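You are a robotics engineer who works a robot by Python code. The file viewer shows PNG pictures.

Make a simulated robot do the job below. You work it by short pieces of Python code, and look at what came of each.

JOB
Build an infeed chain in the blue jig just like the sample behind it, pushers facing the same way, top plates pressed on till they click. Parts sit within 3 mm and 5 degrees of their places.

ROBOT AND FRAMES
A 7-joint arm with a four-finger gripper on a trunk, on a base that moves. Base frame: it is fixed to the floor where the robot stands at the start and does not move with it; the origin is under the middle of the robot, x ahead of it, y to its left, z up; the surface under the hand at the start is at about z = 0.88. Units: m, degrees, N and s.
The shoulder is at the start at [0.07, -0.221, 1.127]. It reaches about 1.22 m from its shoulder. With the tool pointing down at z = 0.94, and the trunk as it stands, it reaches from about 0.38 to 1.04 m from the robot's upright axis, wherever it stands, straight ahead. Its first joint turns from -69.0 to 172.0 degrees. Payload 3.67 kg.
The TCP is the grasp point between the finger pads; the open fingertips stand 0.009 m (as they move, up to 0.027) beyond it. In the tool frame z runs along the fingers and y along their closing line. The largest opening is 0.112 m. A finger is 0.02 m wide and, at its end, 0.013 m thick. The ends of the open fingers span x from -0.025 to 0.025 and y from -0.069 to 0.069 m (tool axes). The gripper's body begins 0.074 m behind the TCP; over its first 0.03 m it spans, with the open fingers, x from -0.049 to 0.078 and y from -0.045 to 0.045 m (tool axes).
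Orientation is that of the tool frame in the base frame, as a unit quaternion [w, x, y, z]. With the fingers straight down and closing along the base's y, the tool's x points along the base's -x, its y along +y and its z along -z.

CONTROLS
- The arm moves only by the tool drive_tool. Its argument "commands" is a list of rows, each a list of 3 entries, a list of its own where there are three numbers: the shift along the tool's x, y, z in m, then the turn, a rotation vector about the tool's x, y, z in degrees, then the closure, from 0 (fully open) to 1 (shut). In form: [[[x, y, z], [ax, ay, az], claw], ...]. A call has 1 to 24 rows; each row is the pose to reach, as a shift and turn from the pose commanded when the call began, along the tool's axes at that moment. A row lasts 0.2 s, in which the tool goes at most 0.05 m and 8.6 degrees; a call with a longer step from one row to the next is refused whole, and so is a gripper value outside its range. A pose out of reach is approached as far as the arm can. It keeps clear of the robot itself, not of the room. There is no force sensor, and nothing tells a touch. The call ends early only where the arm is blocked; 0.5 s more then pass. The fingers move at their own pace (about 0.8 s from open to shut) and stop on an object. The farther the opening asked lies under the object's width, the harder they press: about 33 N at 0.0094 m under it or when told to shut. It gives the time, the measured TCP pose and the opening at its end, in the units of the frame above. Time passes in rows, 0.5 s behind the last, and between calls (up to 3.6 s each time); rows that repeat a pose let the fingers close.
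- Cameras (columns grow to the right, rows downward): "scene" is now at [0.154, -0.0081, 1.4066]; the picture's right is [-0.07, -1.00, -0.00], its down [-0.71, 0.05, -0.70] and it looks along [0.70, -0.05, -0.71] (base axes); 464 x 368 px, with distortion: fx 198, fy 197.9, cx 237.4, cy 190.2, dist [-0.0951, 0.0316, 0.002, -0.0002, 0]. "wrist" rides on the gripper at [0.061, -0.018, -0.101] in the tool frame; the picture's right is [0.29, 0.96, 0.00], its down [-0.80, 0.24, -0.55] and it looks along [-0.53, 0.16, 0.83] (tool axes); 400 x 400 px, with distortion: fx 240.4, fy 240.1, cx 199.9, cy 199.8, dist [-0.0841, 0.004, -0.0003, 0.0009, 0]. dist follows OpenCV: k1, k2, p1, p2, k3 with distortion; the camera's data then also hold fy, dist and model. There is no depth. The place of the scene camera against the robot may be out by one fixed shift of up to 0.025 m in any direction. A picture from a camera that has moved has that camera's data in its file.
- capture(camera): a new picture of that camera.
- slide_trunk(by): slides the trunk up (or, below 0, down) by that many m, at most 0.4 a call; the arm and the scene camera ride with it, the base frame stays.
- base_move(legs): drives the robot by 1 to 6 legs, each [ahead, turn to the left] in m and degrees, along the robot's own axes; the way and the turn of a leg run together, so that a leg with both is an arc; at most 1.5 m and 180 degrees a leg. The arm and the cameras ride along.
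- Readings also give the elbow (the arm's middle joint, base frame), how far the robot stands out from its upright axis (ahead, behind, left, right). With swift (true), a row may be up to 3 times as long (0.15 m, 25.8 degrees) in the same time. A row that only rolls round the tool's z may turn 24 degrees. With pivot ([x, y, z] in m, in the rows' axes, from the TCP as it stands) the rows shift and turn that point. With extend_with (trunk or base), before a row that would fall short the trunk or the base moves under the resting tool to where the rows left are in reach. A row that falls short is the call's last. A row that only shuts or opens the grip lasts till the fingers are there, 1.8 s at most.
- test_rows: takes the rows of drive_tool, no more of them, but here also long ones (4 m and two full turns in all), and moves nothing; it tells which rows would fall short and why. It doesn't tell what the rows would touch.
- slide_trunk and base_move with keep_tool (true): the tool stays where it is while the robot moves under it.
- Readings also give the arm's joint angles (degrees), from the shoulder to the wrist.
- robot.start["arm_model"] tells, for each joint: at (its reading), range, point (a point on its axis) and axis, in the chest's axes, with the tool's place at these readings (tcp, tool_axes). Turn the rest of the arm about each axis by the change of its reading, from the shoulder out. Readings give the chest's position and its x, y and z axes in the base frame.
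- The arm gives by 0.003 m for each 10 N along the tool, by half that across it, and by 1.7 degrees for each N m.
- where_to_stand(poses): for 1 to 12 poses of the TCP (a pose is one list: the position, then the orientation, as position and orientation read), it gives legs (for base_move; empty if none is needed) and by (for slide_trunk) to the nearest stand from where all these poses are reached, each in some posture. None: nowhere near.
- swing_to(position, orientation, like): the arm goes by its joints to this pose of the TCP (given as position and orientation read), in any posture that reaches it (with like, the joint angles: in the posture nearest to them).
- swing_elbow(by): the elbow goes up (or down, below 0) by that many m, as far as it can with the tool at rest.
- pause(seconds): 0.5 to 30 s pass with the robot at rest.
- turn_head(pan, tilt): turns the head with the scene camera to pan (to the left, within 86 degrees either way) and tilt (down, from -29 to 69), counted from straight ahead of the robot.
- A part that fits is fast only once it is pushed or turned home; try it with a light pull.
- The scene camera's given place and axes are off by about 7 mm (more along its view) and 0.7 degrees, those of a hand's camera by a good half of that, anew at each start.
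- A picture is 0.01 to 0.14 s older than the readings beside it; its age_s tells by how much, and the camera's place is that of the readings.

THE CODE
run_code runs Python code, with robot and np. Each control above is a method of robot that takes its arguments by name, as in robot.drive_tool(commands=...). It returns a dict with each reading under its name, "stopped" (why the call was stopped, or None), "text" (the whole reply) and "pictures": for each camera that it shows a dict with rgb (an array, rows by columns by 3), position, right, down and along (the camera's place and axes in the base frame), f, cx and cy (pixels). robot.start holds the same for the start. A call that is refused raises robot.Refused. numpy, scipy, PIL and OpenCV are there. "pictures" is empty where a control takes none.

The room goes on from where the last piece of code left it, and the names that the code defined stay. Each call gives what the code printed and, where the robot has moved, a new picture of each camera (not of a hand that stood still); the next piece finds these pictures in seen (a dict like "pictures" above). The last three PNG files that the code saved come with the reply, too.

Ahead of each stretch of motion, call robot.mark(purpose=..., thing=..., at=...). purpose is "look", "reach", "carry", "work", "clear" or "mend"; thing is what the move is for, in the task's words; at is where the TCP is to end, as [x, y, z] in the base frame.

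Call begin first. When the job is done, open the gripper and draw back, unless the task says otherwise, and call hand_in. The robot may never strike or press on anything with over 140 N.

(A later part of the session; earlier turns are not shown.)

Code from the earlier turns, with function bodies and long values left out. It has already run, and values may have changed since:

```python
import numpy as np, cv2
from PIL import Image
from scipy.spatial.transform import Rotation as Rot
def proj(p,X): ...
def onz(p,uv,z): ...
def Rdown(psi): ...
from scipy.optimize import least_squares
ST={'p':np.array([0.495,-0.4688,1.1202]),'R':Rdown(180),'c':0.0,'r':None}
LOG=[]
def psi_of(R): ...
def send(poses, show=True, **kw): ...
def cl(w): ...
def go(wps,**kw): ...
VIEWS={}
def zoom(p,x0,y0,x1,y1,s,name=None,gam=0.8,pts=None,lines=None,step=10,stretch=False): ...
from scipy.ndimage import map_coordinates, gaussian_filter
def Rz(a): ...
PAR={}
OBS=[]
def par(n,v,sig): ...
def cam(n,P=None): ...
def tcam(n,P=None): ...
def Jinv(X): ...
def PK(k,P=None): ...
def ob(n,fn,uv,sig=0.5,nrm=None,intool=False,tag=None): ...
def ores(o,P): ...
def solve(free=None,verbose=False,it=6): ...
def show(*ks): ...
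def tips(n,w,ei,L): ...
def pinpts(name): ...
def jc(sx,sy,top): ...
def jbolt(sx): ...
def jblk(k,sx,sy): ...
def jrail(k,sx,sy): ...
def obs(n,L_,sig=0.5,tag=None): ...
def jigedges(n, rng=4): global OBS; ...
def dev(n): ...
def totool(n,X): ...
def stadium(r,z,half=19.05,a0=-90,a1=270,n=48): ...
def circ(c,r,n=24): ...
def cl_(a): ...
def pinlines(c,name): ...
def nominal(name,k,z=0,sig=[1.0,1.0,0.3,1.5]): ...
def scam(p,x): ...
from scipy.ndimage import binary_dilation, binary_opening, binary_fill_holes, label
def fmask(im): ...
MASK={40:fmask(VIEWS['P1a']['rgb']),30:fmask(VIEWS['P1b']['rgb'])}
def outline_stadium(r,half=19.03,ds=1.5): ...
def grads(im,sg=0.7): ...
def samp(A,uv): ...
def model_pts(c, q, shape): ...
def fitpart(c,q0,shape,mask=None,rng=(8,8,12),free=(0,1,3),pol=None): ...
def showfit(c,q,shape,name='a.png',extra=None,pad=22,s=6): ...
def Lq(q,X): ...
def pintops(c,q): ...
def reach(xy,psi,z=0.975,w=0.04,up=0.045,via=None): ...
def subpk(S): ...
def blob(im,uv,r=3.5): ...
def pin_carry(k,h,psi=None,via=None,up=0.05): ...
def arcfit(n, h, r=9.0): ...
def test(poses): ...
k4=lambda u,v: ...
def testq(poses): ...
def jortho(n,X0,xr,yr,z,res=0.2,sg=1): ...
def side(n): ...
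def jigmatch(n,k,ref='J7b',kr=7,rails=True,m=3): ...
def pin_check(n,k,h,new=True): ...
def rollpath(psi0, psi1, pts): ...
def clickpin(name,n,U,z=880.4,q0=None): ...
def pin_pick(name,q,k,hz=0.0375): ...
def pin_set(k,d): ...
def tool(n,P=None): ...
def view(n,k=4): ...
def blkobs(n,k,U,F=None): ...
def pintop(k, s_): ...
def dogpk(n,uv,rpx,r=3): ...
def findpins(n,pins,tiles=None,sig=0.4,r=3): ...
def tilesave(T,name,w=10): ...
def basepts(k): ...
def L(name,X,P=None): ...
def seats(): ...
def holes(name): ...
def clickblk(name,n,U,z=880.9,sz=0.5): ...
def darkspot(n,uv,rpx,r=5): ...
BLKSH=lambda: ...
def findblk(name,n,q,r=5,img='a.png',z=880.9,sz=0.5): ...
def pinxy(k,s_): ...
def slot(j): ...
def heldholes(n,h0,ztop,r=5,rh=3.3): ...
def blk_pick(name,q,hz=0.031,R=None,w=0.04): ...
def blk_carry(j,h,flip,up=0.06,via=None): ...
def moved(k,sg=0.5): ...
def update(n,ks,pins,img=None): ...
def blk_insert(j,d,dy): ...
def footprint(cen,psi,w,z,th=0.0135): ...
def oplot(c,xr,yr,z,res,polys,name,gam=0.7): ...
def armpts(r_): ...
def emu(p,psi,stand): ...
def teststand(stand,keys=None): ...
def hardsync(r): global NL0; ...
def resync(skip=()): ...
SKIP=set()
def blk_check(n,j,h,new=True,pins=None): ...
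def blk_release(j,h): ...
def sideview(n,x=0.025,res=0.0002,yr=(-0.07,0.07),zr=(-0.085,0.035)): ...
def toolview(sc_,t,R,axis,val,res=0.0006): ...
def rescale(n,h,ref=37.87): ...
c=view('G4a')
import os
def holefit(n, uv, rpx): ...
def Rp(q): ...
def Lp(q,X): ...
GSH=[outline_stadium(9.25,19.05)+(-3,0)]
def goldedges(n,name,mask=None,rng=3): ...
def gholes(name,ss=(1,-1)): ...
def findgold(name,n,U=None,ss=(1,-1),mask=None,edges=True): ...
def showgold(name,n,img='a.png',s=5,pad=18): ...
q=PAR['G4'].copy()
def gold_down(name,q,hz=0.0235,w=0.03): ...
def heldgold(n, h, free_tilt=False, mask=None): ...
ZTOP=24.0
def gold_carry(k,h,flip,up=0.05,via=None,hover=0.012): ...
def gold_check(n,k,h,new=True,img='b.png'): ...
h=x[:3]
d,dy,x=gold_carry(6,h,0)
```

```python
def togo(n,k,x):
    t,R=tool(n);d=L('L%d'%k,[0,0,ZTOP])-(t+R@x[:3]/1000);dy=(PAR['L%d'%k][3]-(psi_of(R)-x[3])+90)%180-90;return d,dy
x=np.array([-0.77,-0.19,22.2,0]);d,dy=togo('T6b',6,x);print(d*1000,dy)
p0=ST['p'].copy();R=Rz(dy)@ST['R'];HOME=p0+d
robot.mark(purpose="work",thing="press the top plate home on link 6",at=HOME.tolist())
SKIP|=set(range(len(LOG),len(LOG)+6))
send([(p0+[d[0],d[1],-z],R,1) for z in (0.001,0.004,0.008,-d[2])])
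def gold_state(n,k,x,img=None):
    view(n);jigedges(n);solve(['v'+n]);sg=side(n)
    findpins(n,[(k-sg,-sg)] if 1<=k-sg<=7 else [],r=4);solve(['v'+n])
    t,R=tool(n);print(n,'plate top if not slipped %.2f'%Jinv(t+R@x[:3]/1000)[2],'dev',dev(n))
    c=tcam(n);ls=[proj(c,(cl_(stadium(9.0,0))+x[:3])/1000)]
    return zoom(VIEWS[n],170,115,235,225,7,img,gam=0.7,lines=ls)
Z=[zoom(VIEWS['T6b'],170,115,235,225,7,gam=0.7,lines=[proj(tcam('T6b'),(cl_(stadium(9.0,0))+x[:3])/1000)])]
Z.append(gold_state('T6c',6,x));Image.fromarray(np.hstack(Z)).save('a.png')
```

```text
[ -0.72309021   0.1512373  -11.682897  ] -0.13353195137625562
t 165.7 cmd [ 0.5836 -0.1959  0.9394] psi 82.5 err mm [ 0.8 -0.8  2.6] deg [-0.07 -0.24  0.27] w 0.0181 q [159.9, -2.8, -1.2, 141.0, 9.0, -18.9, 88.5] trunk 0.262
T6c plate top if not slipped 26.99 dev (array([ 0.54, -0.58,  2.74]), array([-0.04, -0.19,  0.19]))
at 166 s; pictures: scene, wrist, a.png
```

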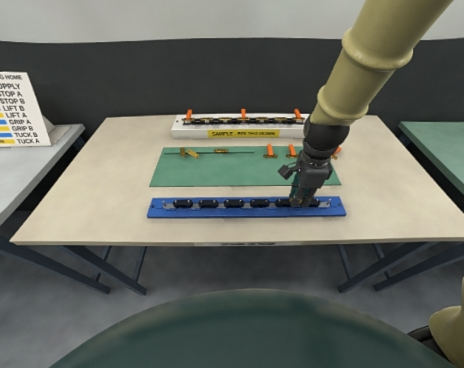

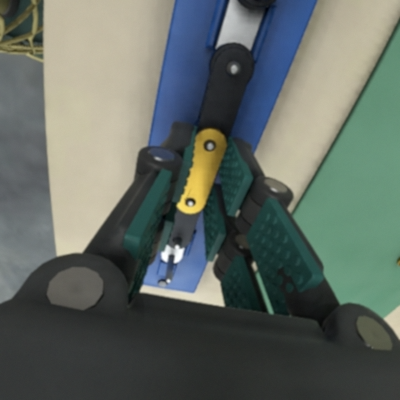

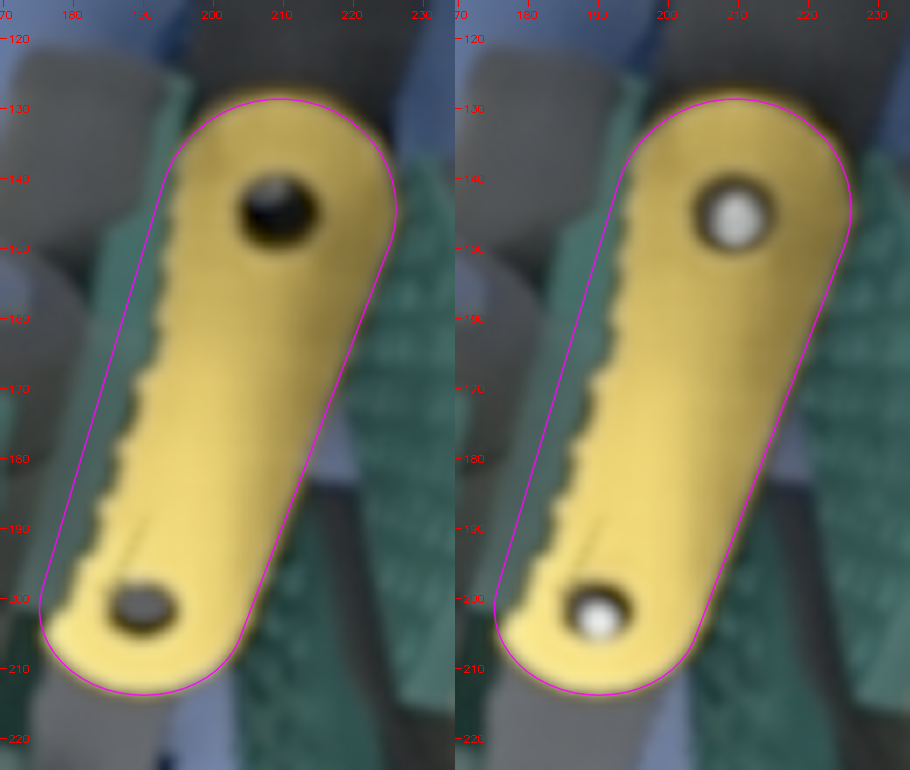

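```python
send([(HOME-[0,0,z],ST['R'],1) for z in (0.002,0.004)])
Z=[Z[-1],gold_state('T6d',6,x)]
Z.append(zoom(VIEWS['P6a'],315,0,380,110,7,gam=0.7))
Image.fromarray(np.hstack(Z)).save('a.png')
```

```text
t 166.3 cmd [ 0.5836 -0.1959  0.9354] psi 82.5 err mm [ 0.8 -0.8  6.3] deg [ 0.08 -0.41  0.11] w 0.0181 q [159.9, -2.7, -1.2, 141.1, 9.1, -18.7, 88.5] trunk 0.262
T6d plate top if not slipped 26.53 dev (array([ 0.59, -0.56,  6.28]), array([-0.  , -0.28,  0.15]))
at 166 s; pictures: scene, wrist, a.png
```

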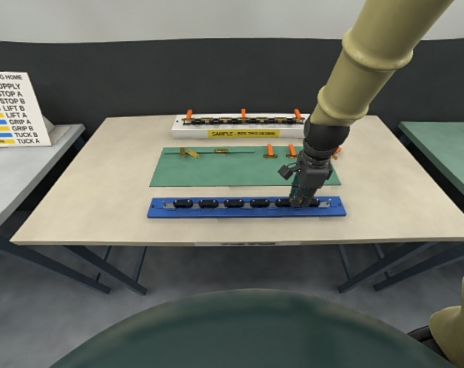

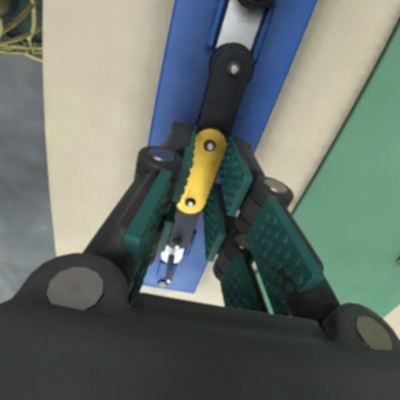

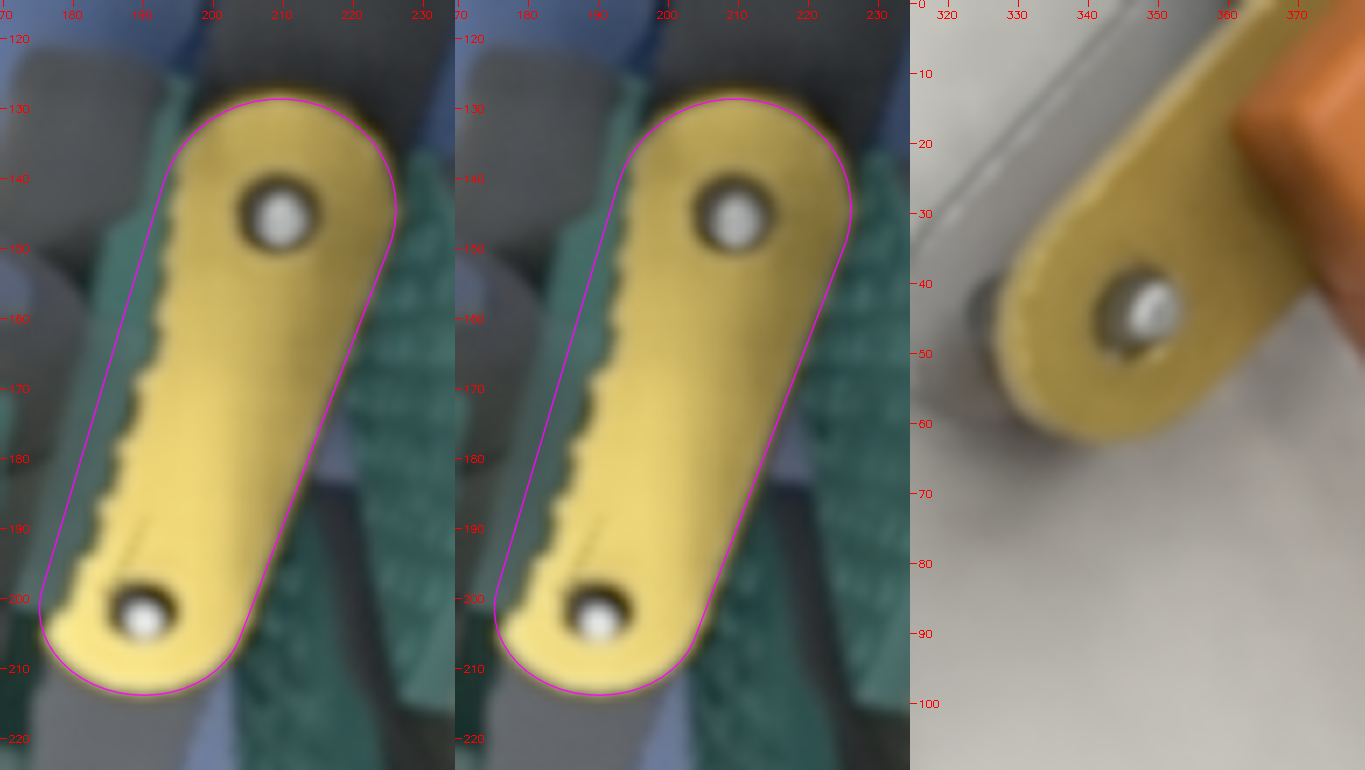

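```python
c=cam('P6a');A=onz(c,(346,45),0.957);par('S7',np.r_[(A+Rz(84.07)@[0.01905,0,0])*1000,84.07,0,0],[5,5,3,.2,.1,.1])
for _ in range(3): print(goldedges('P6a','S7',rng=4),end=' ');solve(['S7'])
show('S7');a=showgold('S7','P6a',None,s=6,pad=10)
def protr(n,name,s_,uv):
    c=cam(n);q=PAR[name];f=lambda h_:proj(c,Lp(q,[s_*19.05,0,h_[0]]))-uv
    r=least_squares(f,[2.0]);return r.x.round(2),r.fun.round(2)
print(protr('P6a','S7',-1,dogpk('P6a',(349.3,44),3,2)[0]))
c=cam('S1')
for nm,U in {'S5':[(761,103),(629,21)],'S3':[(1190,401),(1096,334)],'S2':[(1351,524),(1274,466)],'S4':[(994,261),(882,185)]}.items():
    U=[np.array(k4(*u)) for u in U];A=onz(c,U,0.958);par(nm,np.r_[A.mean(0)*1000-[0,0,3],84.07,0,0],[5,5,2,.2,.1,.1])
    for _ in range(3): goldedges('S1',nm,rng=2);solve([nm])
    print(nm,Jinv(PAR[nm][:3]/1000).round(1),[protr('S1',nm,s_,dogpk('S1',u,1.3,2)[0]) for s_,u in zip((1,-1),U)])
b=zoom(VIEWS['S1'],260,65,355,145,7);c_=zoom(VIEWS['G4a'],335,215,400,300,7,gam=0.6)
H_=max(a.shape[0],b.shape[0],c_.shape[0]);padh=lambda z:np.pad(z,((0,H_-z.shape[0]),(0,0),(0,0)))
Image.fromarray(np.hstack([padh(a),padh(b),padh(c_)])).save('a.png')
for n in('T6c','T6d'):
    c=tcam(n);print(n,[least_squares(lambda h_:proj(c,np.array([x[0]+s_*19.05,x[1],x[2]-h_[0]])/1000)-dogpk(n,u,3,2)[0],[2.]).x.round(2) for s_,u in((1,(209.7,145.7)),(-1,(190,203.3)))])
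```

```text
34 34 34 S7 [ 967.97 -313.31  957.12   84.06   -0.     -0.  ] +- [0.53 0.31 1.22 0.2  0.1  0.1 ]
(array([2.36]), array([-0.  ,  0.08]))
S5 [ -75.6 -395.1   61.8] [(array([2.25]), array([0.06, 0.03])), (array([3.1]), array([0.08, 0.07]))]
S3 [  77.  -394.7   62.1] [(array([3.]), array([ 0.02, -0.  ])), (array([3.45]), array([-0.01,  0.  ]))]
S2 [ 153.6 -394.6   62. ] [(array([3.77]), array([ 0.25, -0.06])), (array([3.61]), array([ 0.38, -0.07]))]
S4 [   0.5 -395.    62.1] [(array([2.38]), array([0.1 , 0.01])), (array([2.68]), array([0.11, 0.03]))]
T6c [array([0.72]), array([2.79])]
T6d [array([1.16]), array([3.14])]
at 166 s; pictures: a.png
```

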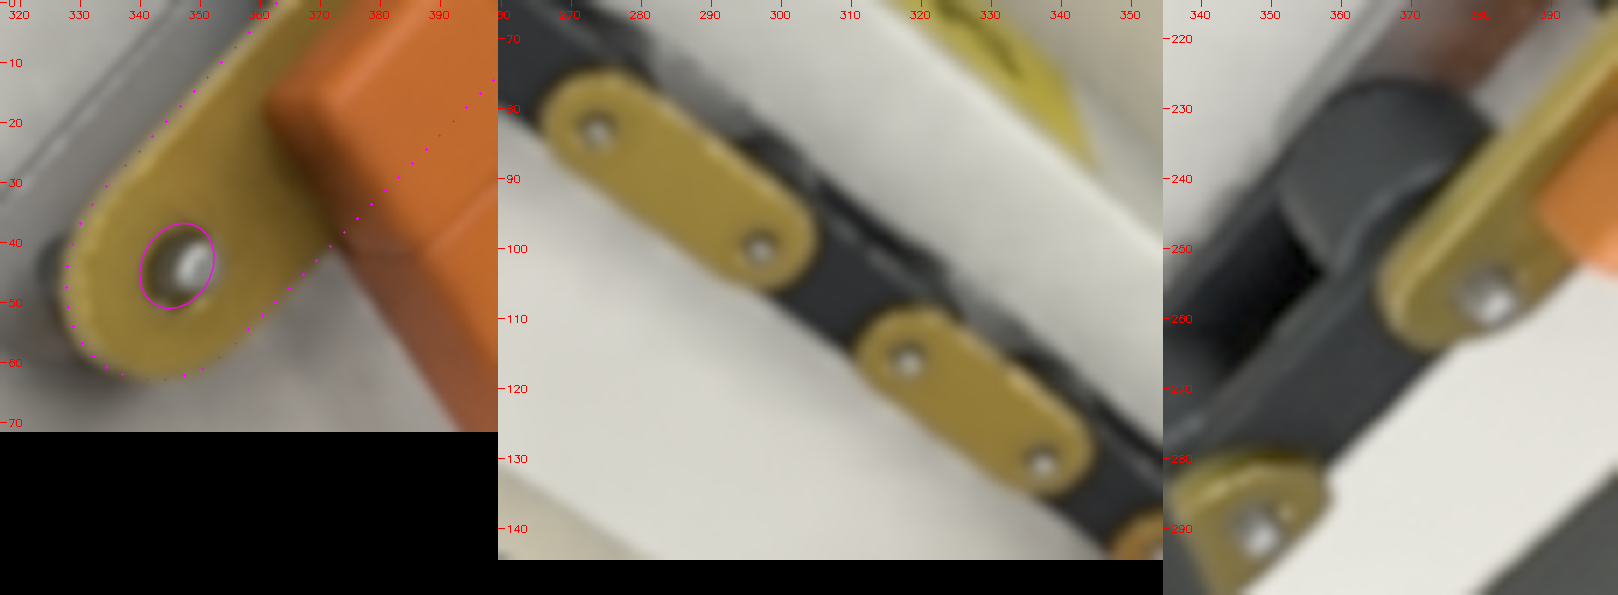

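```python
send([(HOME-[0,0,z],ST['R'],1) for z in (0.0065,0.009)])
Z=[Z[1],gold_state('T6e',6,x)]
Image.fromarray(np.hstack(Z)).save('a.png')
def prot(n,x):
    c=tcam(n);out=[]
    for s_ in(1,-1):
        u=dogpk(n,proj(c,np.array([x[0]+s_*19.05,x[1],x[2]-2.5])/1000),3,3)[0]
        out.append((u.round(2).tolist(),least_squares(lambda h_:proj(c,np.array([x[0]+s_*19.05,x[1],x[2]-h_[0]])/1000)-u,[2.]).x.round(2)[0]))
    return out
for n in('T6c','T6d','T6e'): print(n,prot(n,x))
```

```text
t 166.9 cmd [ 0.5836 -0.1959  0.9304] psi 82.5 err mm [ 0.8 -0.3 11.1] deg [-0.11 -0.89  0.11] w 0.0181 q [159.8, -2.6, -1.2, 141.2, 9.2, -18.1, 88.4] trunk 0.262
T6e plate top if not slipped 25.59 dev (array([ 0.49, -0.45, 10.34]), array([-0.01, -0.65,  0.14]))
T6c [([209.82, 145.73], np.float64(0.72)), ([190.32, 203.87], np.float64(1.87))]
T6d [([209.8, 146.04], np.float64(1.16)), ([190.21, 202.44], np.float64(0.34))]
T6e [([209.58, 146.2], np.float64(1.35)), ([189.85, 207.38], np.float64(5.55))]
at 167 s; pictures: scene, wrist, a.png
```

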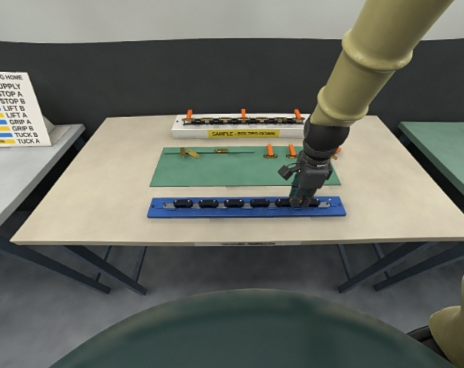

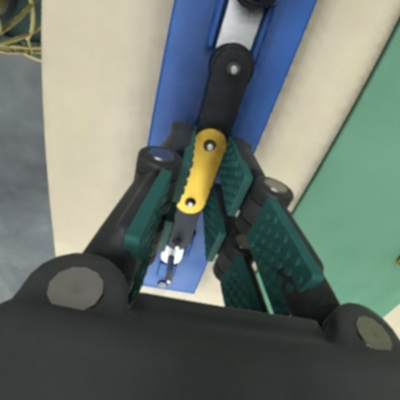

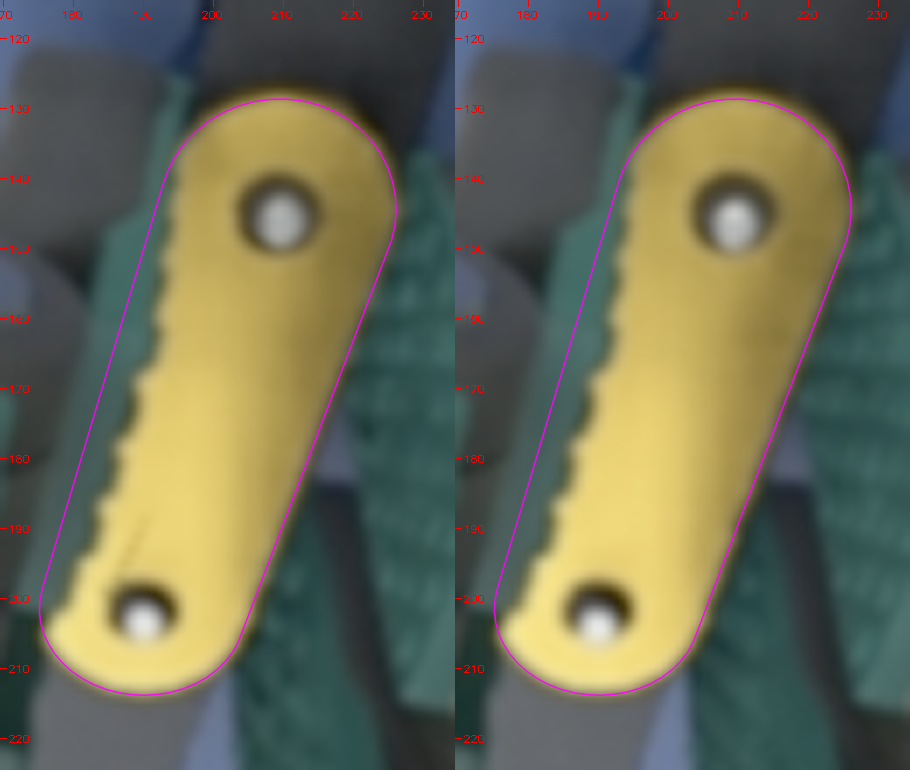

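```python
def bluepk(n,uv,rpx,r=3):
    g=VIEWS[n]['rgb'][...,2].astype(float);g=gaussian_filter(g,rpx*.55)-gaussian_filter(g,rpx*1.5)
    x0,y0=int(round(uv[0]-r)),int(round(uv[1]-r));S=g[y0:y0+2*r+1,x0:x0+2*r+1];i,j,v=subpk(S);return np.array([x0+j,y0+i]),v
def prot(n,x):
    c=tcam(n);out=[]
    for s_ in(1,-1):
        u,v=bluepk(n,proj(c,np.array([x[0]+s_*19.05,x[1],x[2]-2])/1000),3,4)
        out.append((u.round(2).tolist(),round(float(least_squares(lambda h_:proj(c,np.array([x[0]+s_*19.05,x[1],x[2]-h_[0]])/1000)-u,[2.]).x[0]),2)))
    return out
robot.mark(purpose="work",thing="light pull on the top plate of link 6",at=(HOME+[0,0,0.0045]).tolist())
send([(HOME+[0,0,z],ST['R'],1) for z in (-0.002,0.0045)])
Z=[Z[1],gold_state('T6f',6,x)]
Image.fromarray(np.hstack(Z)).save('a.png')
for n in('T6c','T6d','T6e','T6f'): print(n,prot(n,x))
print('sample',protr('P6a','S7',-1,bluepk('P6a',(349.3,44),3,2)[0]))
Image.fromarray(np.hstack([zoom(VIEWS[n],195,0,275,135,6,gam=0.6) for n in('T6e','T6f')])).save('b.png')
```

```text
t 167.7 cmd [ 0.5836 -0.1959  0.9439] psi 82.5 err mm [-0.3 -1.4 -0. ] deg [ 0.09 -0.25  0.36] w 0.0181 q [160.2, -2.9, -1.2, 141.0, 9.2, -19.4, 88.3] trunk 0.262
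T6f plate top if not slipped 28.57 dev (array([ 0.43, -0.63, -0.18]), array([ 0.01, -0.13,  0.17]))
T6c [([209.77, 145.87], 0.92), ([190.12, 203.6], 1.6)]
T6d [([209.77, 146.18], 1.36), ([190.06, 204.05], 2.07)]
T6e [([209.56, 146.39], 1.62), ([189.92, 204.72], 2.79)]
T6f [([209.72, 145.32], 0.11), ([190.31, 202.43], 0.32)]
sample (array([2.75]), array([-0.02,  0.45]))
at 168 s; pictures: scene, wrist, a.png, b.png
```

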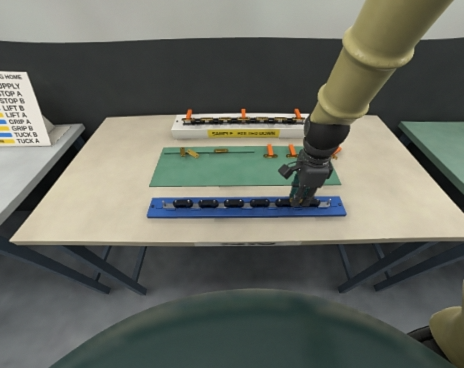

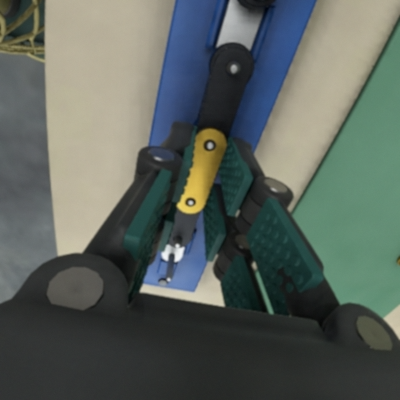

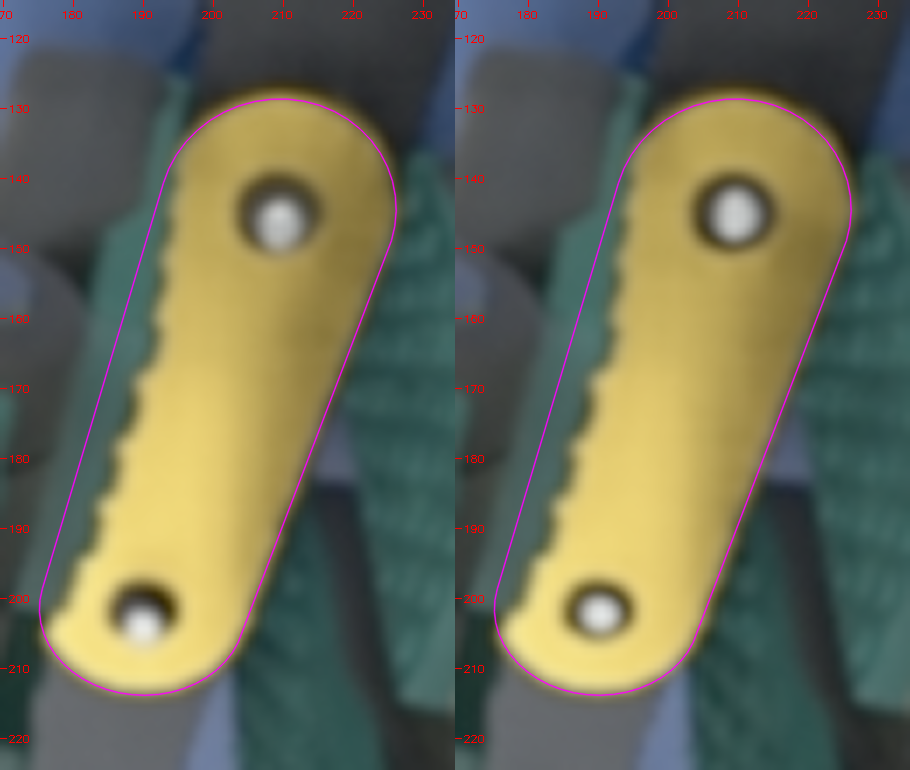

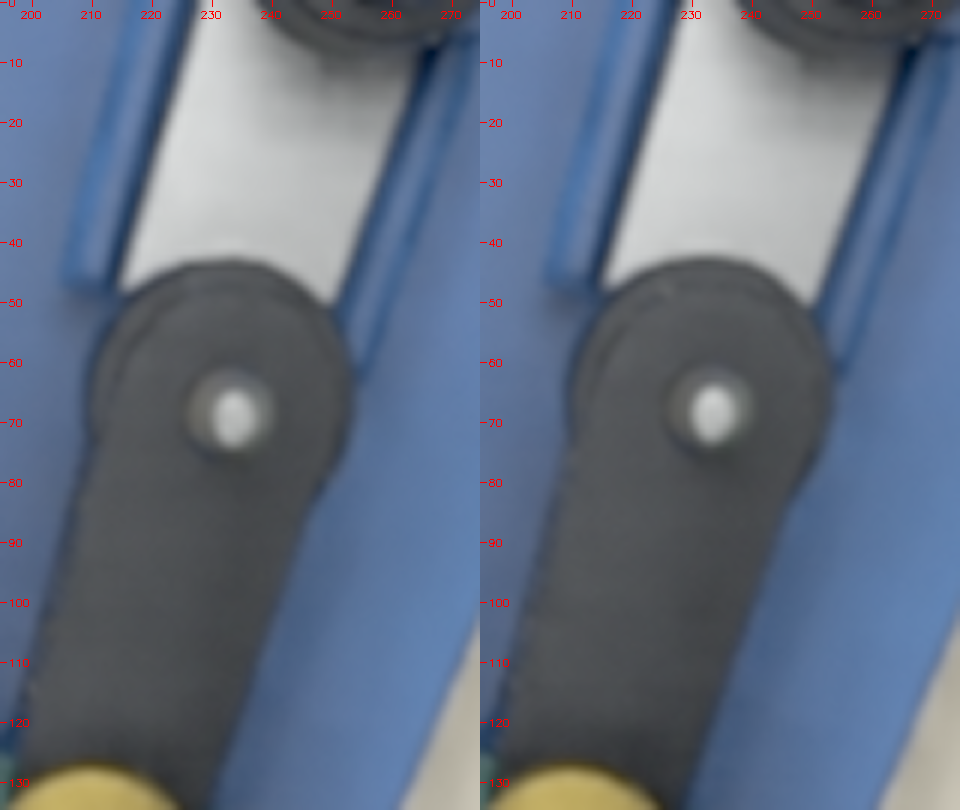

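```python
SKIP|=set(range(len(LOG)-4,len(LOG)+8))
robot.mark(purpose="work",thing="press the top plate home on link 6 again",at=HOME.tolist())
send([(HOME+[0,0,z],ST['R'],1) for z in (0.011,0.014,0.014,0.009,0.004,-0.002,-0.008,-0.013,-0.0135)])
Z=[Z[0],gold_state('T6g',6,x)];print(prot('T6g',x))
Image.fromarray(np.hstack(Z)).save('a.png')
```

```text
t 169.6 cmd [ 0.5836 -0.1959  0.9259] psi 82.5 err mm [-0.1 -0.2 16.2] deg [-0.26 -0.71  0.11] w 0.0181 q [159.6, -3.1, -1.3, 141.0, 9.7, -18.3, 88.0] trunk 0.262
T6g plate top if not slipped 25.28 dev (array([ 0.64, -0.5 , 14.52]), array([-0.2 , -0.59,  0.12]))
[([209.36, 146.77], 2.11), ([189.75, 204.77], 2.85)]
at 170 s; pictures: scene, wrist, a.png
```

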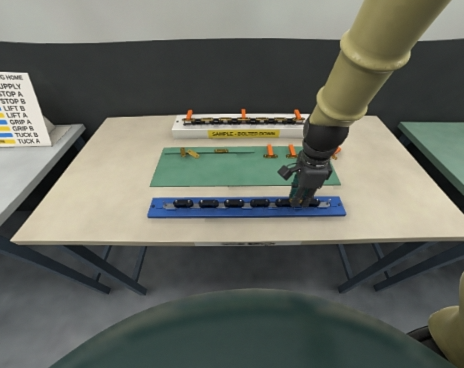

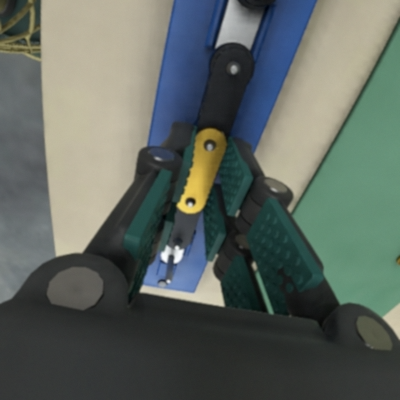

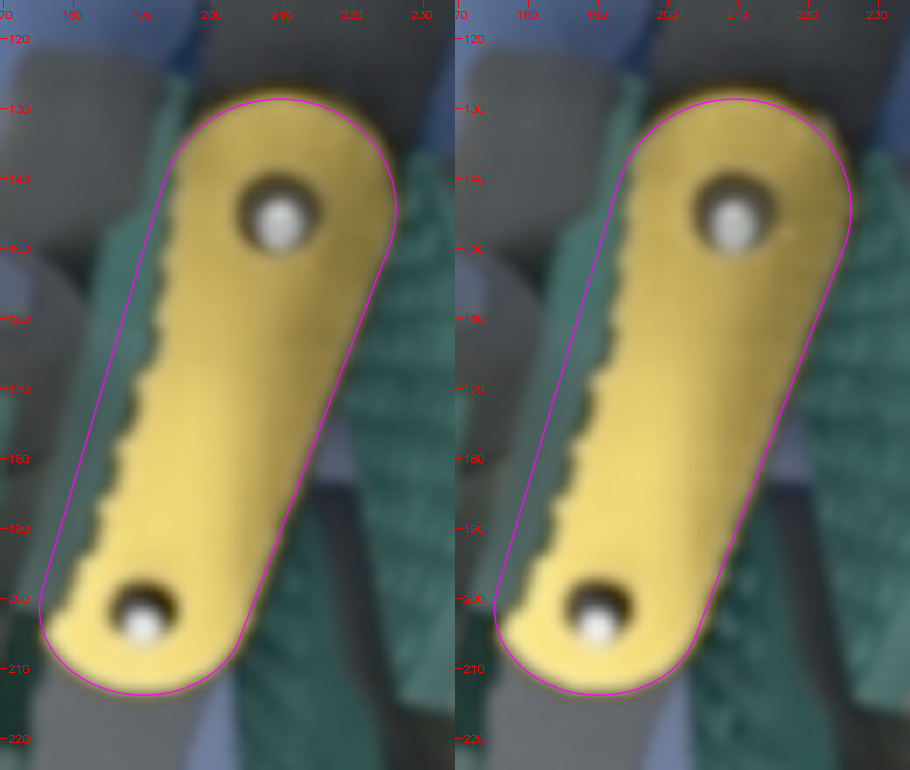

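```python
robot.mark(purpose="work",thing="light pull on the top plate of link 6",at=(HOME+[0,0,0.0045]).tolist())
send([(HOME+[0,0,z],ST['R'],1) for z in (-0.004,0.0042)])
Z=[Z[1],gold_state('T6h',6,x)];print(prot('T6h',x))
Image.fromarray(np.hstack(Z)).save('a.png')
```

```text
t 170.4 cmd [ 0.5836 -0.1959  0.9436] psi 82.5 err mm [ 0.5  0.1 -0.4] deg [ 0.09 -0.25  0.2 ] w 0.0181 q [160.2, -3.0, -1.3, 141.1, 9.8, -19.3, 87.8] trunk 0.262
T6h plate top if not slipped 28.47 dev (array([ 0.05, -0.54,  0.02]), array([ 0.02, -0.13,  0.17]))
[([209.9, 145.4], 0.26), ([190.51, 202.78], 0.7)]
at 170 s; pictures: scene, wrist, a.png
```

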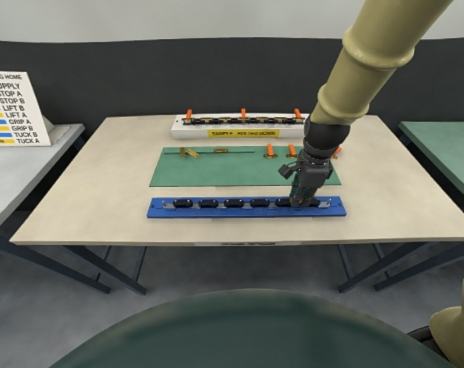

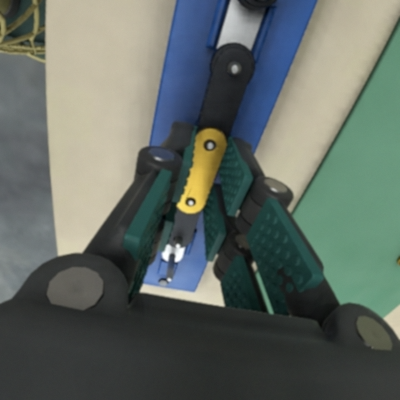

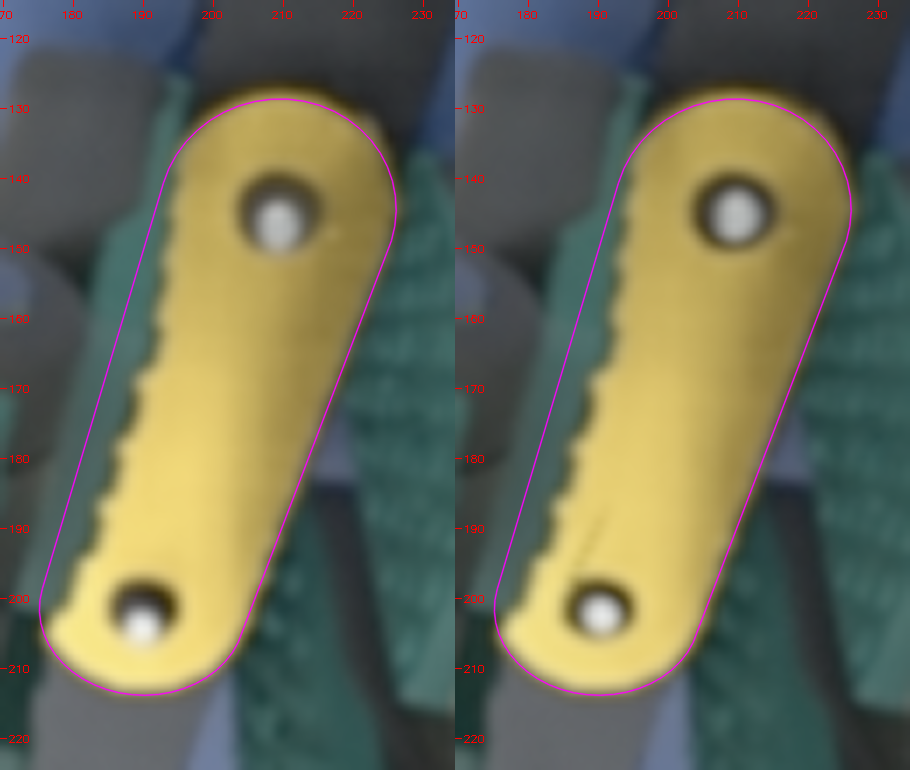

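```python
SKIP|=set(range(len(LOG),len(LOG)+12))
send([(HOME+[0,0,0.0038],ST['R'],cl(0.026))])
def platestate(n,k,name,img=None):
    # pose of a loose or seated plate and the height of its pins' tips over it
    view(n);jigedges(n);solve(['v'+n]);sg=side(n)
    findpins(n,[(k-sg,-sg)] if (1<=k-sg<=7 and k-sg not in PLATED) else [],r=4);solve(['v'+n])
    nm=name+n;par(nm,np.r_[L('L%d'%k,[0,0,26.0])*1000,PAR['L%d'%k][3],0,0],[2,2,3,3,1,1])
    for _ in range(3): goldedges(n,nm,MASK[30] if ST['c']<0.8 else None);solve([nm])
    q=PAR[nm];c=cam(n);out=[]
    for s_ in(1,-1):
        u,v=bluepk(n,proj(c,Lp(q,[s_*19.05,0,2.5])),3,4);out.append(protr(n,nm,s_,u)[0][0])
    print(n,'plate',(Jinv(q[:3]/1000)-[PK(k),0,0]).round(2),(q[3:]-[PAR['jig'][3],0,0]).round(2),'pins out (left,right)',out,'dev',dev(n))
    return showgold(nm,n,img,s=7,pad=12)
PLATED=set()
z1=platestate('T6i',6,'G4','a.png')
```

```text
t 171.0 cmd [ 0.5836 -0.1959  0.9432] psi 82.5 err mm [0.9 1.4 0.2] deg [ 0.02 -0.16  0.2 ] w 0.0265 q [160.2, -3.1, -1.2, 141.0, 9.9, -19.4, 87.8] trunk 0.262
T6i plate [-0.57  0.44 26.82] [-1.55  0.02 -0.04] pins out (left,right) [np.float64(1.03), np.float64(2.18)] dev (array([0.47, 0.34, 0.45]), array([-0.04, -0.06,  0.13]))
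at 171 s; pictures: scene, wrist, a.png
```

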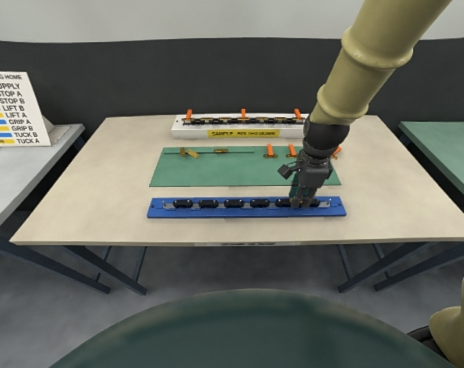

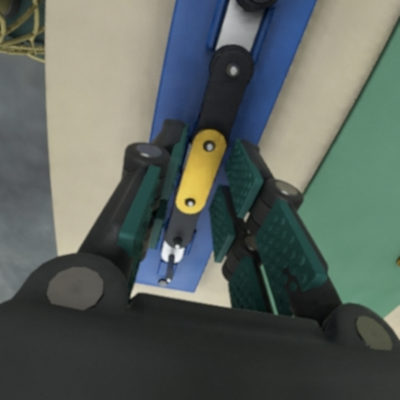

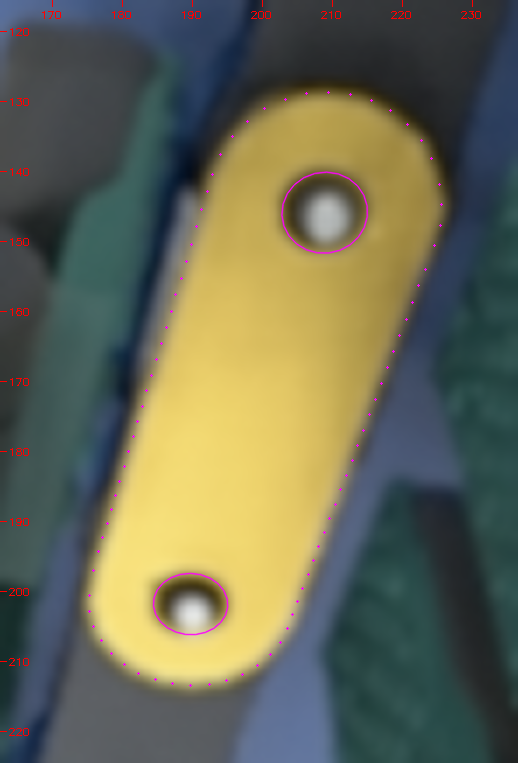

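```python
def tipz(n): t,R=tool(n);return Jinv(t+R@[0,0,0.027])[2]
print(tipz('T6i'))
R=ST['R'];t,Rt=tool('T6i');off=(t-ST['p']);off[2]=0
B=L('L6',[0,0,27.0])+[0,0,0.027]-off     # TCP with the fingertips on the loose plate
robot.mark(purpose="work",thing="press the top plate of link 6 till it clicks",at=(B-[0,0,0.0015]).tolist())
send([(B+[0,0,0.005],R,cl(0.026)),(B+[0,0,0.006],R,cl(0.009)),(B+[0,0,0.004],R,cl(0.009)),(B-[0,0,0.001],R,cl(0.009)),(B-[0,0,0.005],R,cl(0.009))])
def pressview(n,k):
    view(n);jigedges(n);solve(['v'+n]);sg=side(n)
    findpins(n,[(k-sg,-sg)] if (1<=k-sg<=7 and k-sg not in PLATED) else [],r=4);solve(['v'+n])
    print(n,'tips z %.2f'%tipz(n),'dev',dev(n));return zoom(VIEWS[n],175,110,245,225,6,gam=0.7)
Z=[pressview('T6j',6)]
send([(B-[0,0,0.008],R,cl(0.009)),(B-[0,0,0.011],R,cl(0.009))])
Z.append(pressview('T6k',6));Image.fromarray(np.hstack(Z)).save('a.png')
```

```text
23.698061281360197
t 172.6 cmd [ 0.5838 -0.1973  0.942 ] psi 82.5 err mm [-0.3 -0.8  3. ] deg [ 0.09 -0.25  0.2 ] w 0.0088 q [160.4, -3.1, -1.5, 141.0, 10.0, -19.5, 87.5] trunk 0.262
T6j tips z 25.63 dev (array([ 0.16, -0.51,  3.63]), array([ 0.02, -0.19,  0.15]))
t 173.2 cmd [ 0.5838 -0.1973  0.936 ] psi 82.5 err mm [-0.2 -0.8  8.7] deg [ 0.09 -0.25  0.2 ] w 0.0088 q [160.2, -3.0, -1.6, 140.9, 10.0, -19.5, 87.4] trunk 0.262
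T6k tips z 25.02 dev (array([ 0.31, -0.53,  9.02]), array([ 0.06, -0.21,  0.15]))
at 173 s; pictures: scene, wrist, a.png
```

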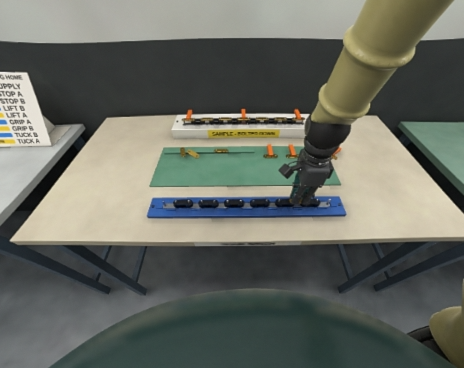

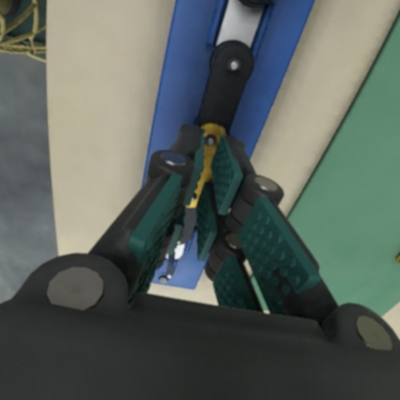

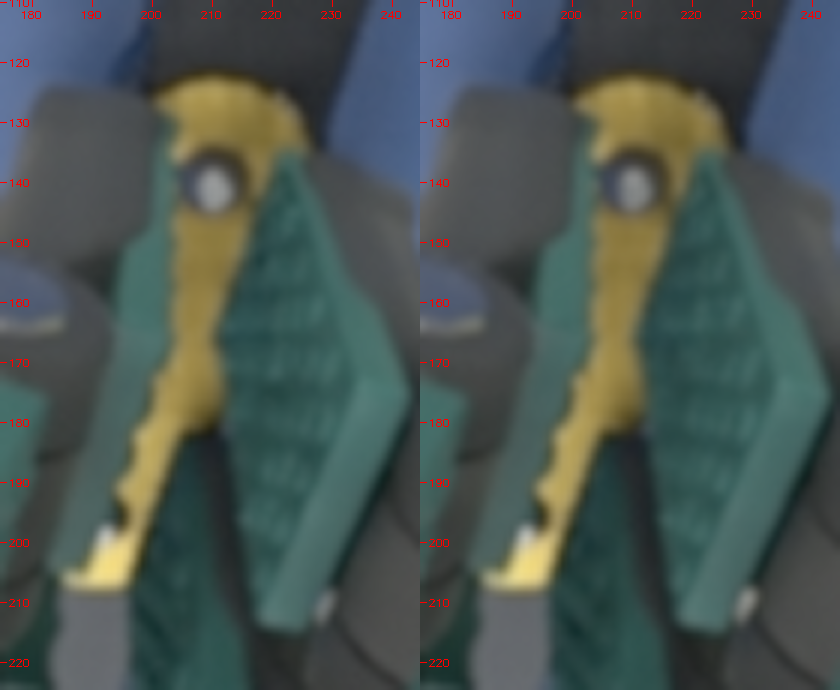

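```python
robot.mark(purpose="work",thing="light pull on the top plate of link 6",at=(B-[0,0,0.004]).tolist())
send([(B-[0,0,0.003],R,cl(0.009)),(B+[0,0,0.002],R,cl(0.009)),(B+[0,0,0.002],R,cl(0.026)),(B-[0,0,0.004],R,cl(0.026))])
z2=platestate('T6l',6,'G4');Image.fromarray(np.hstack([z1[:740],z2[:740]])).save('a.png');print(tipz('T6l'))
```

```text
t 174.7 cmd [ 0.5838 -0.1973  0.943 ] psi 82.5 err mm [ 0.6 -0.8  0.2] deg [ 0.09 -0.25  0.2 ] w 0.0256 q [160.1, -3.0, -1.5, 141.0, 10.2, -19.2, 87.2] trunk 0.262
T6l plate [-0.3   0.06 25.55] [-1.55  0.04  0.  ] pins out (left,right) [np.float64(2.68), np.float64(3.51)] dev (array([ 0.54, -0.64,  0.12]), array([ 0.05, -0.15,  0.13]))
23.116688583197288
at 175 s; pictures: scene, wrist, a.png
```

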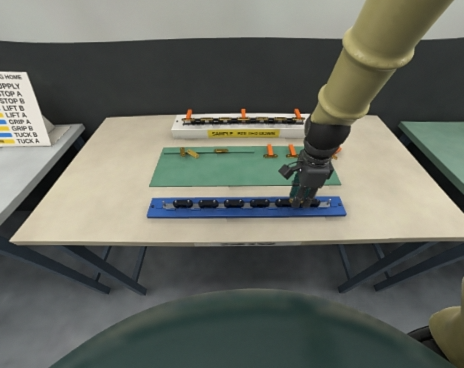

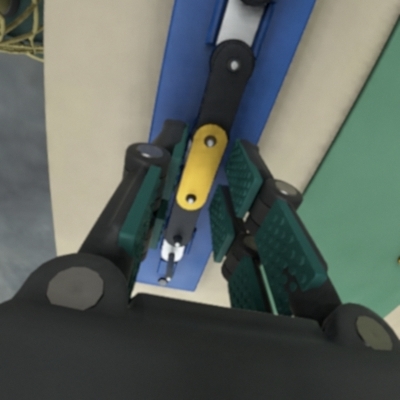

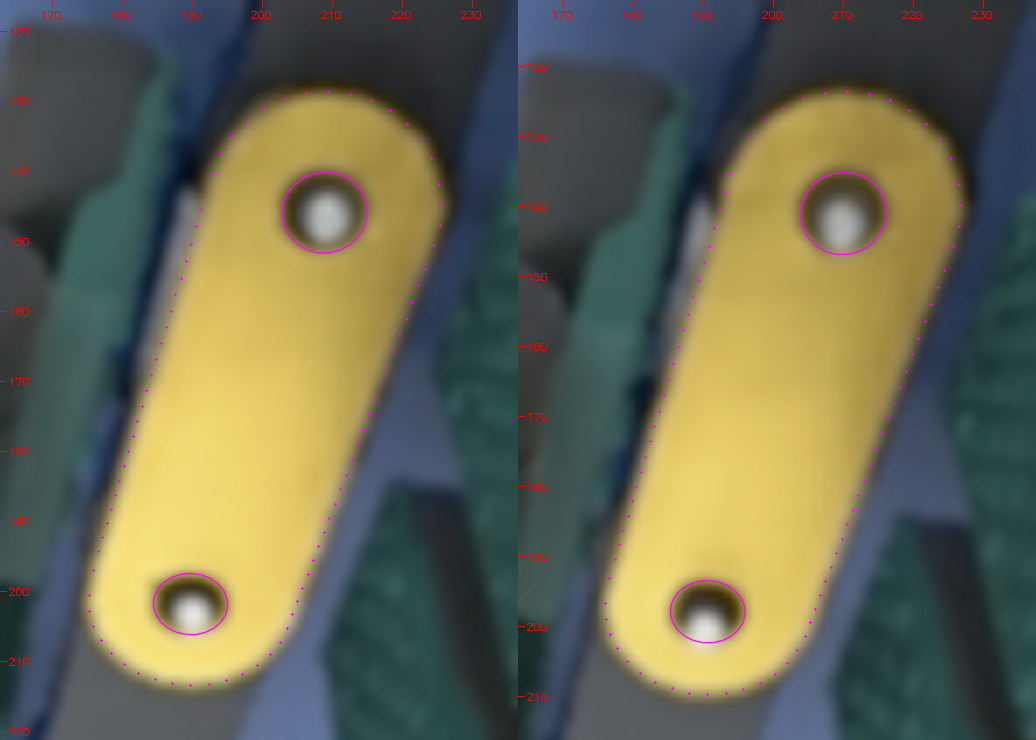

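```python
P0=ST['p'].copy()
send([(P0,R,1),(P0+[0,0,0.002],R,1)])
view('T6m');jigedges('T6m');solve(['vT6m']);print(tipz('T6m'))
x2=np.r_[totool('T6l',PAR['G4T6l'][:3]/1000)*1000,0];x2[1]=-0.15
print(x2,prot('T6l',totool('T6l',PAR['G4T6l'][:3]/1000)*1000),prot('T6m',x2))
Image.fromarray(np.hstack([zoom(VIEWS[n],170,115,235,225,6,gam=0.7) for n in('T6l','T6m')])).save('a.png')
```

```text
t 175.7 cmd [ 0.5838 -0.1973  0.945 ] psi 82.5 err mm [ 0.8 -2.5 -0.4] deg [ 0.01 -0.32  0.2 ] w 0.018 q [160.4, -3.0, -1.5, 141.2, 10.2, -19.2, 87.1] trunk 0.262
24.456695129364448
[ 0.79737761 -0.15       24.56969793  0.        ] [([209.87, 142.91], 2.72), ([190.2, 201.12], 3.51)] [([210.33, 142.33], 1.96), ([190.66, 200.83], 3.18)]
at 176 s; pictures: scene, wrist, a.png
```

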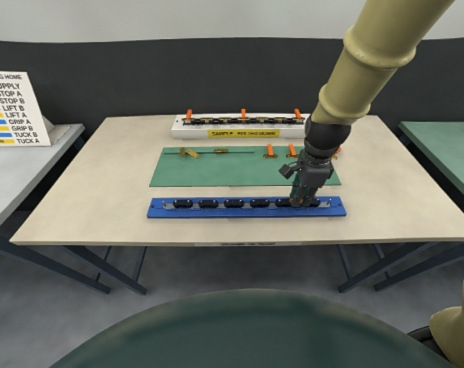

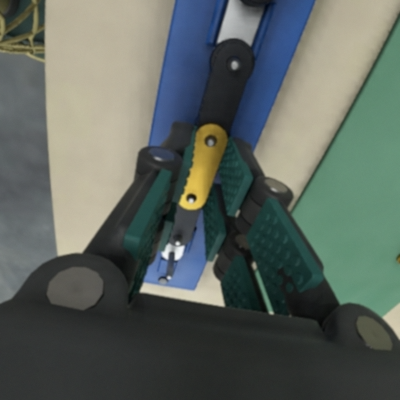

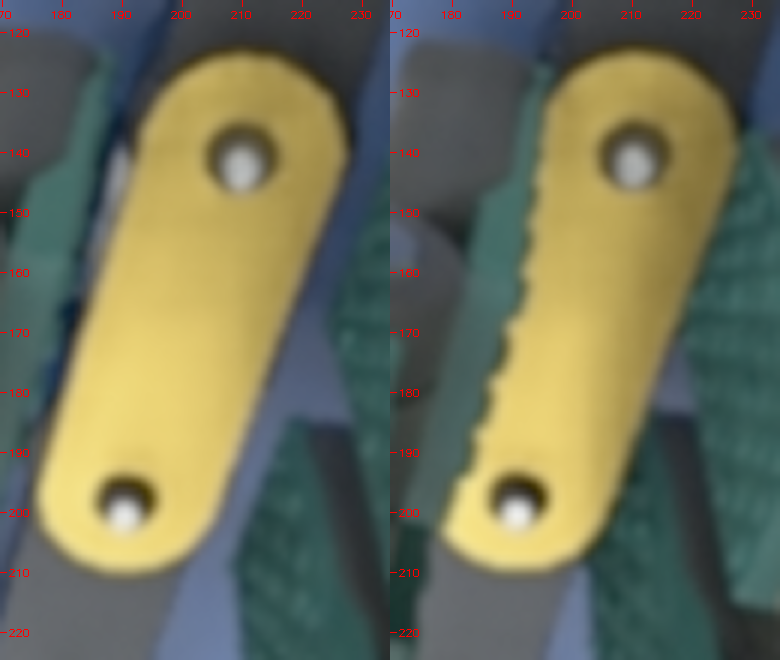

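```python
send([(P0+[0,0,0.0036],R,1)])
view('T6n');jigedges('T6n');solve(['vT6n']);print(tipz('T6n'),prot('T6n',x2))
Image.fromarray(np.hstack([zoom(VIEWS[n],170,115,235,225,6,gam=0.7) for n in('T6m','T6n','T6h')])).save('a.png')
```

```text
t 176.2 cmd [ 0.5838 -0.1973  0.9466] psi 82.5 err mm [ 0.1 -0.1 -1.4] deg [ 0.09 -0.25  0.2 ] w 0.018 q [160.4, -3.2, -1.5, 141.0, 10.3, -19.6, 87.2] trunk 0.262
25.425126395147686 [([210.31, 142.32], 1.95), ([190.65, 200.85], 3.2)]
at 176 s; pictures: scene, wrist, a.png
```

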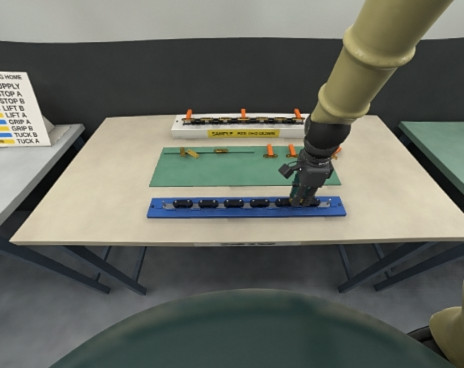

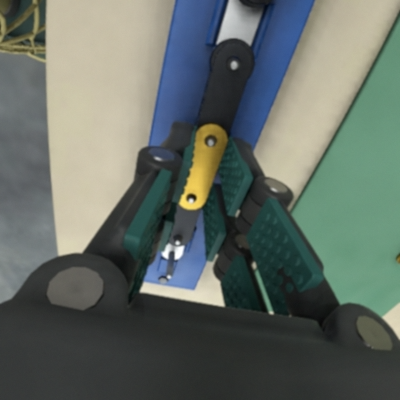

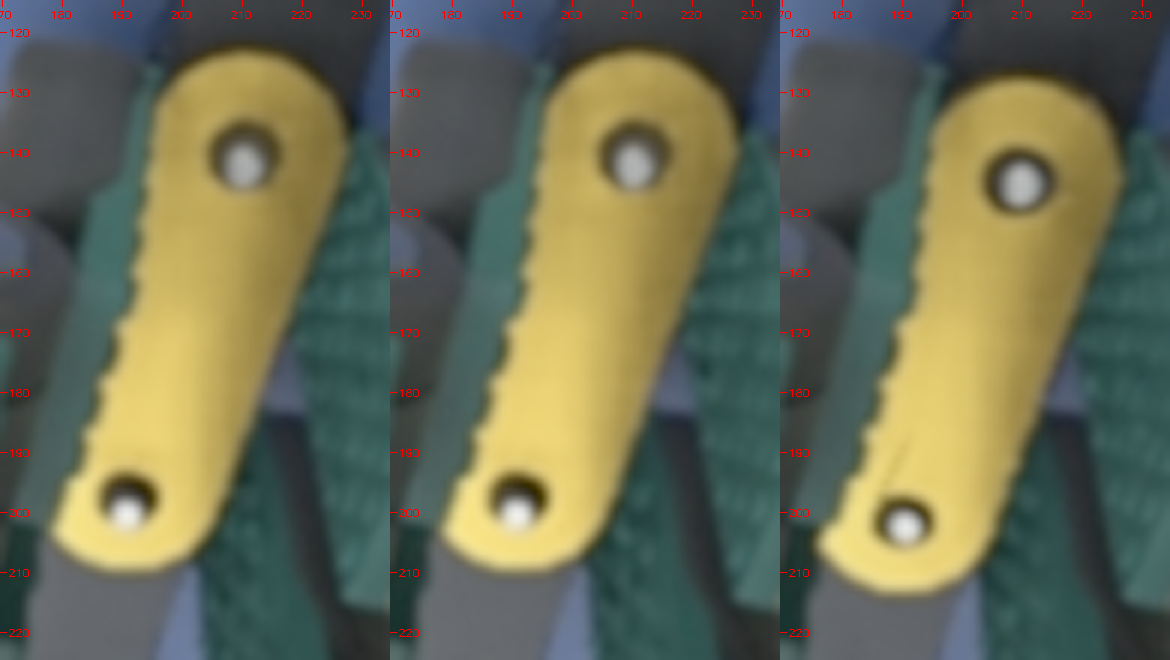

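```python
ZTOP=25.4;PLATED.add(6)
robot.mark(purpose="clear",thing="top plate on link 6",at=P0.tolist())
send([(P0+[0,0,0.0003],R,1),(P0+[0,0,0.0003],R,cl(0.03))])
platestate('T6o',6,'G4')
q=PAR['G3'].copy();q[2]=896.3
robot.mark(purpose="reach",thing="next plain top plate on the ridge",at=[q[0]/1000,q[1]/1000,0.921])
p0=ST['p'].copy();R=Rdown(q[3]);tg=q[:3]/1000+[0,0,0.0245]
go([(p0+[0,0,0.035],ST['R'],ST['c']),(tg+[0,0,0.04],R,cl(0.03)),(tg,R,cl(0.03))],blend=0.55,v=0.045)
SKIP-=set(range(len(LOG)-1,len(LOG)+30));resync()
def gold_look(name,n):
    view(n);q2=findgold(name,n,mask=MASK[30]);h=totool(n,q2[:3]/1000)*1000
    x,U=heldgold(n,h);print('in hand before grip',h.round(2),x.round(2),'yaw',(q2[3]-psi_of(tool(n)[1])).round(1),dev(n));showgold(name,n);return h
h=gold_look('G3','G3b')
```

```text
t 176.9 cmd [ 0.5838 -0.1973  0.9433] psi 82.5 err mm [-0.9  0.1 -0.3] deg [ 0.09 -0.25  0.2 ] w 0.0306 q [160.1, -3.0, -1.5, 141.2, 10.3, -18.9, 87.1] trunk 0.262
T6o plate [-0.39  0.03 25.85] [-1.56 -0.    0.05] pins out (left,right) [np.float64(2.56), np.float64(3.52)] dev (array([-0.77, -0.83, -0.59]), array([-0.02, -0.18,  0.15]))
t 179.6 cmd [0.8678 0.0188 0.9208] psi 84.1 err mm [ 1.  -0.6 -0.4] deg [-0.42 -0.22  0.15] w 0.0306 q [138.6, -13.5, 11.3, 96.6, 3.2, -40.3, 110.7] trunk 0.262
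resync [ 0.06 -0.05 -0.06 -0.01 -0.01 -0.  ] 21
G3 G3b [867.74  18.74 897.18  84.18  -0.    -0.07] [ 0.1  0.1  0.  -0.1] [-0.25 -0.58]
in hand before grip [-0.46 -1.3  23.71] [-0.48 -1.34 23.75 -0.04] yaw -0.0 (array([1.22, 0.48, 0.15]), array([-0.29, -0.09,  0.09]))
at 180 s; pictures: scene, wrist, a.png
```

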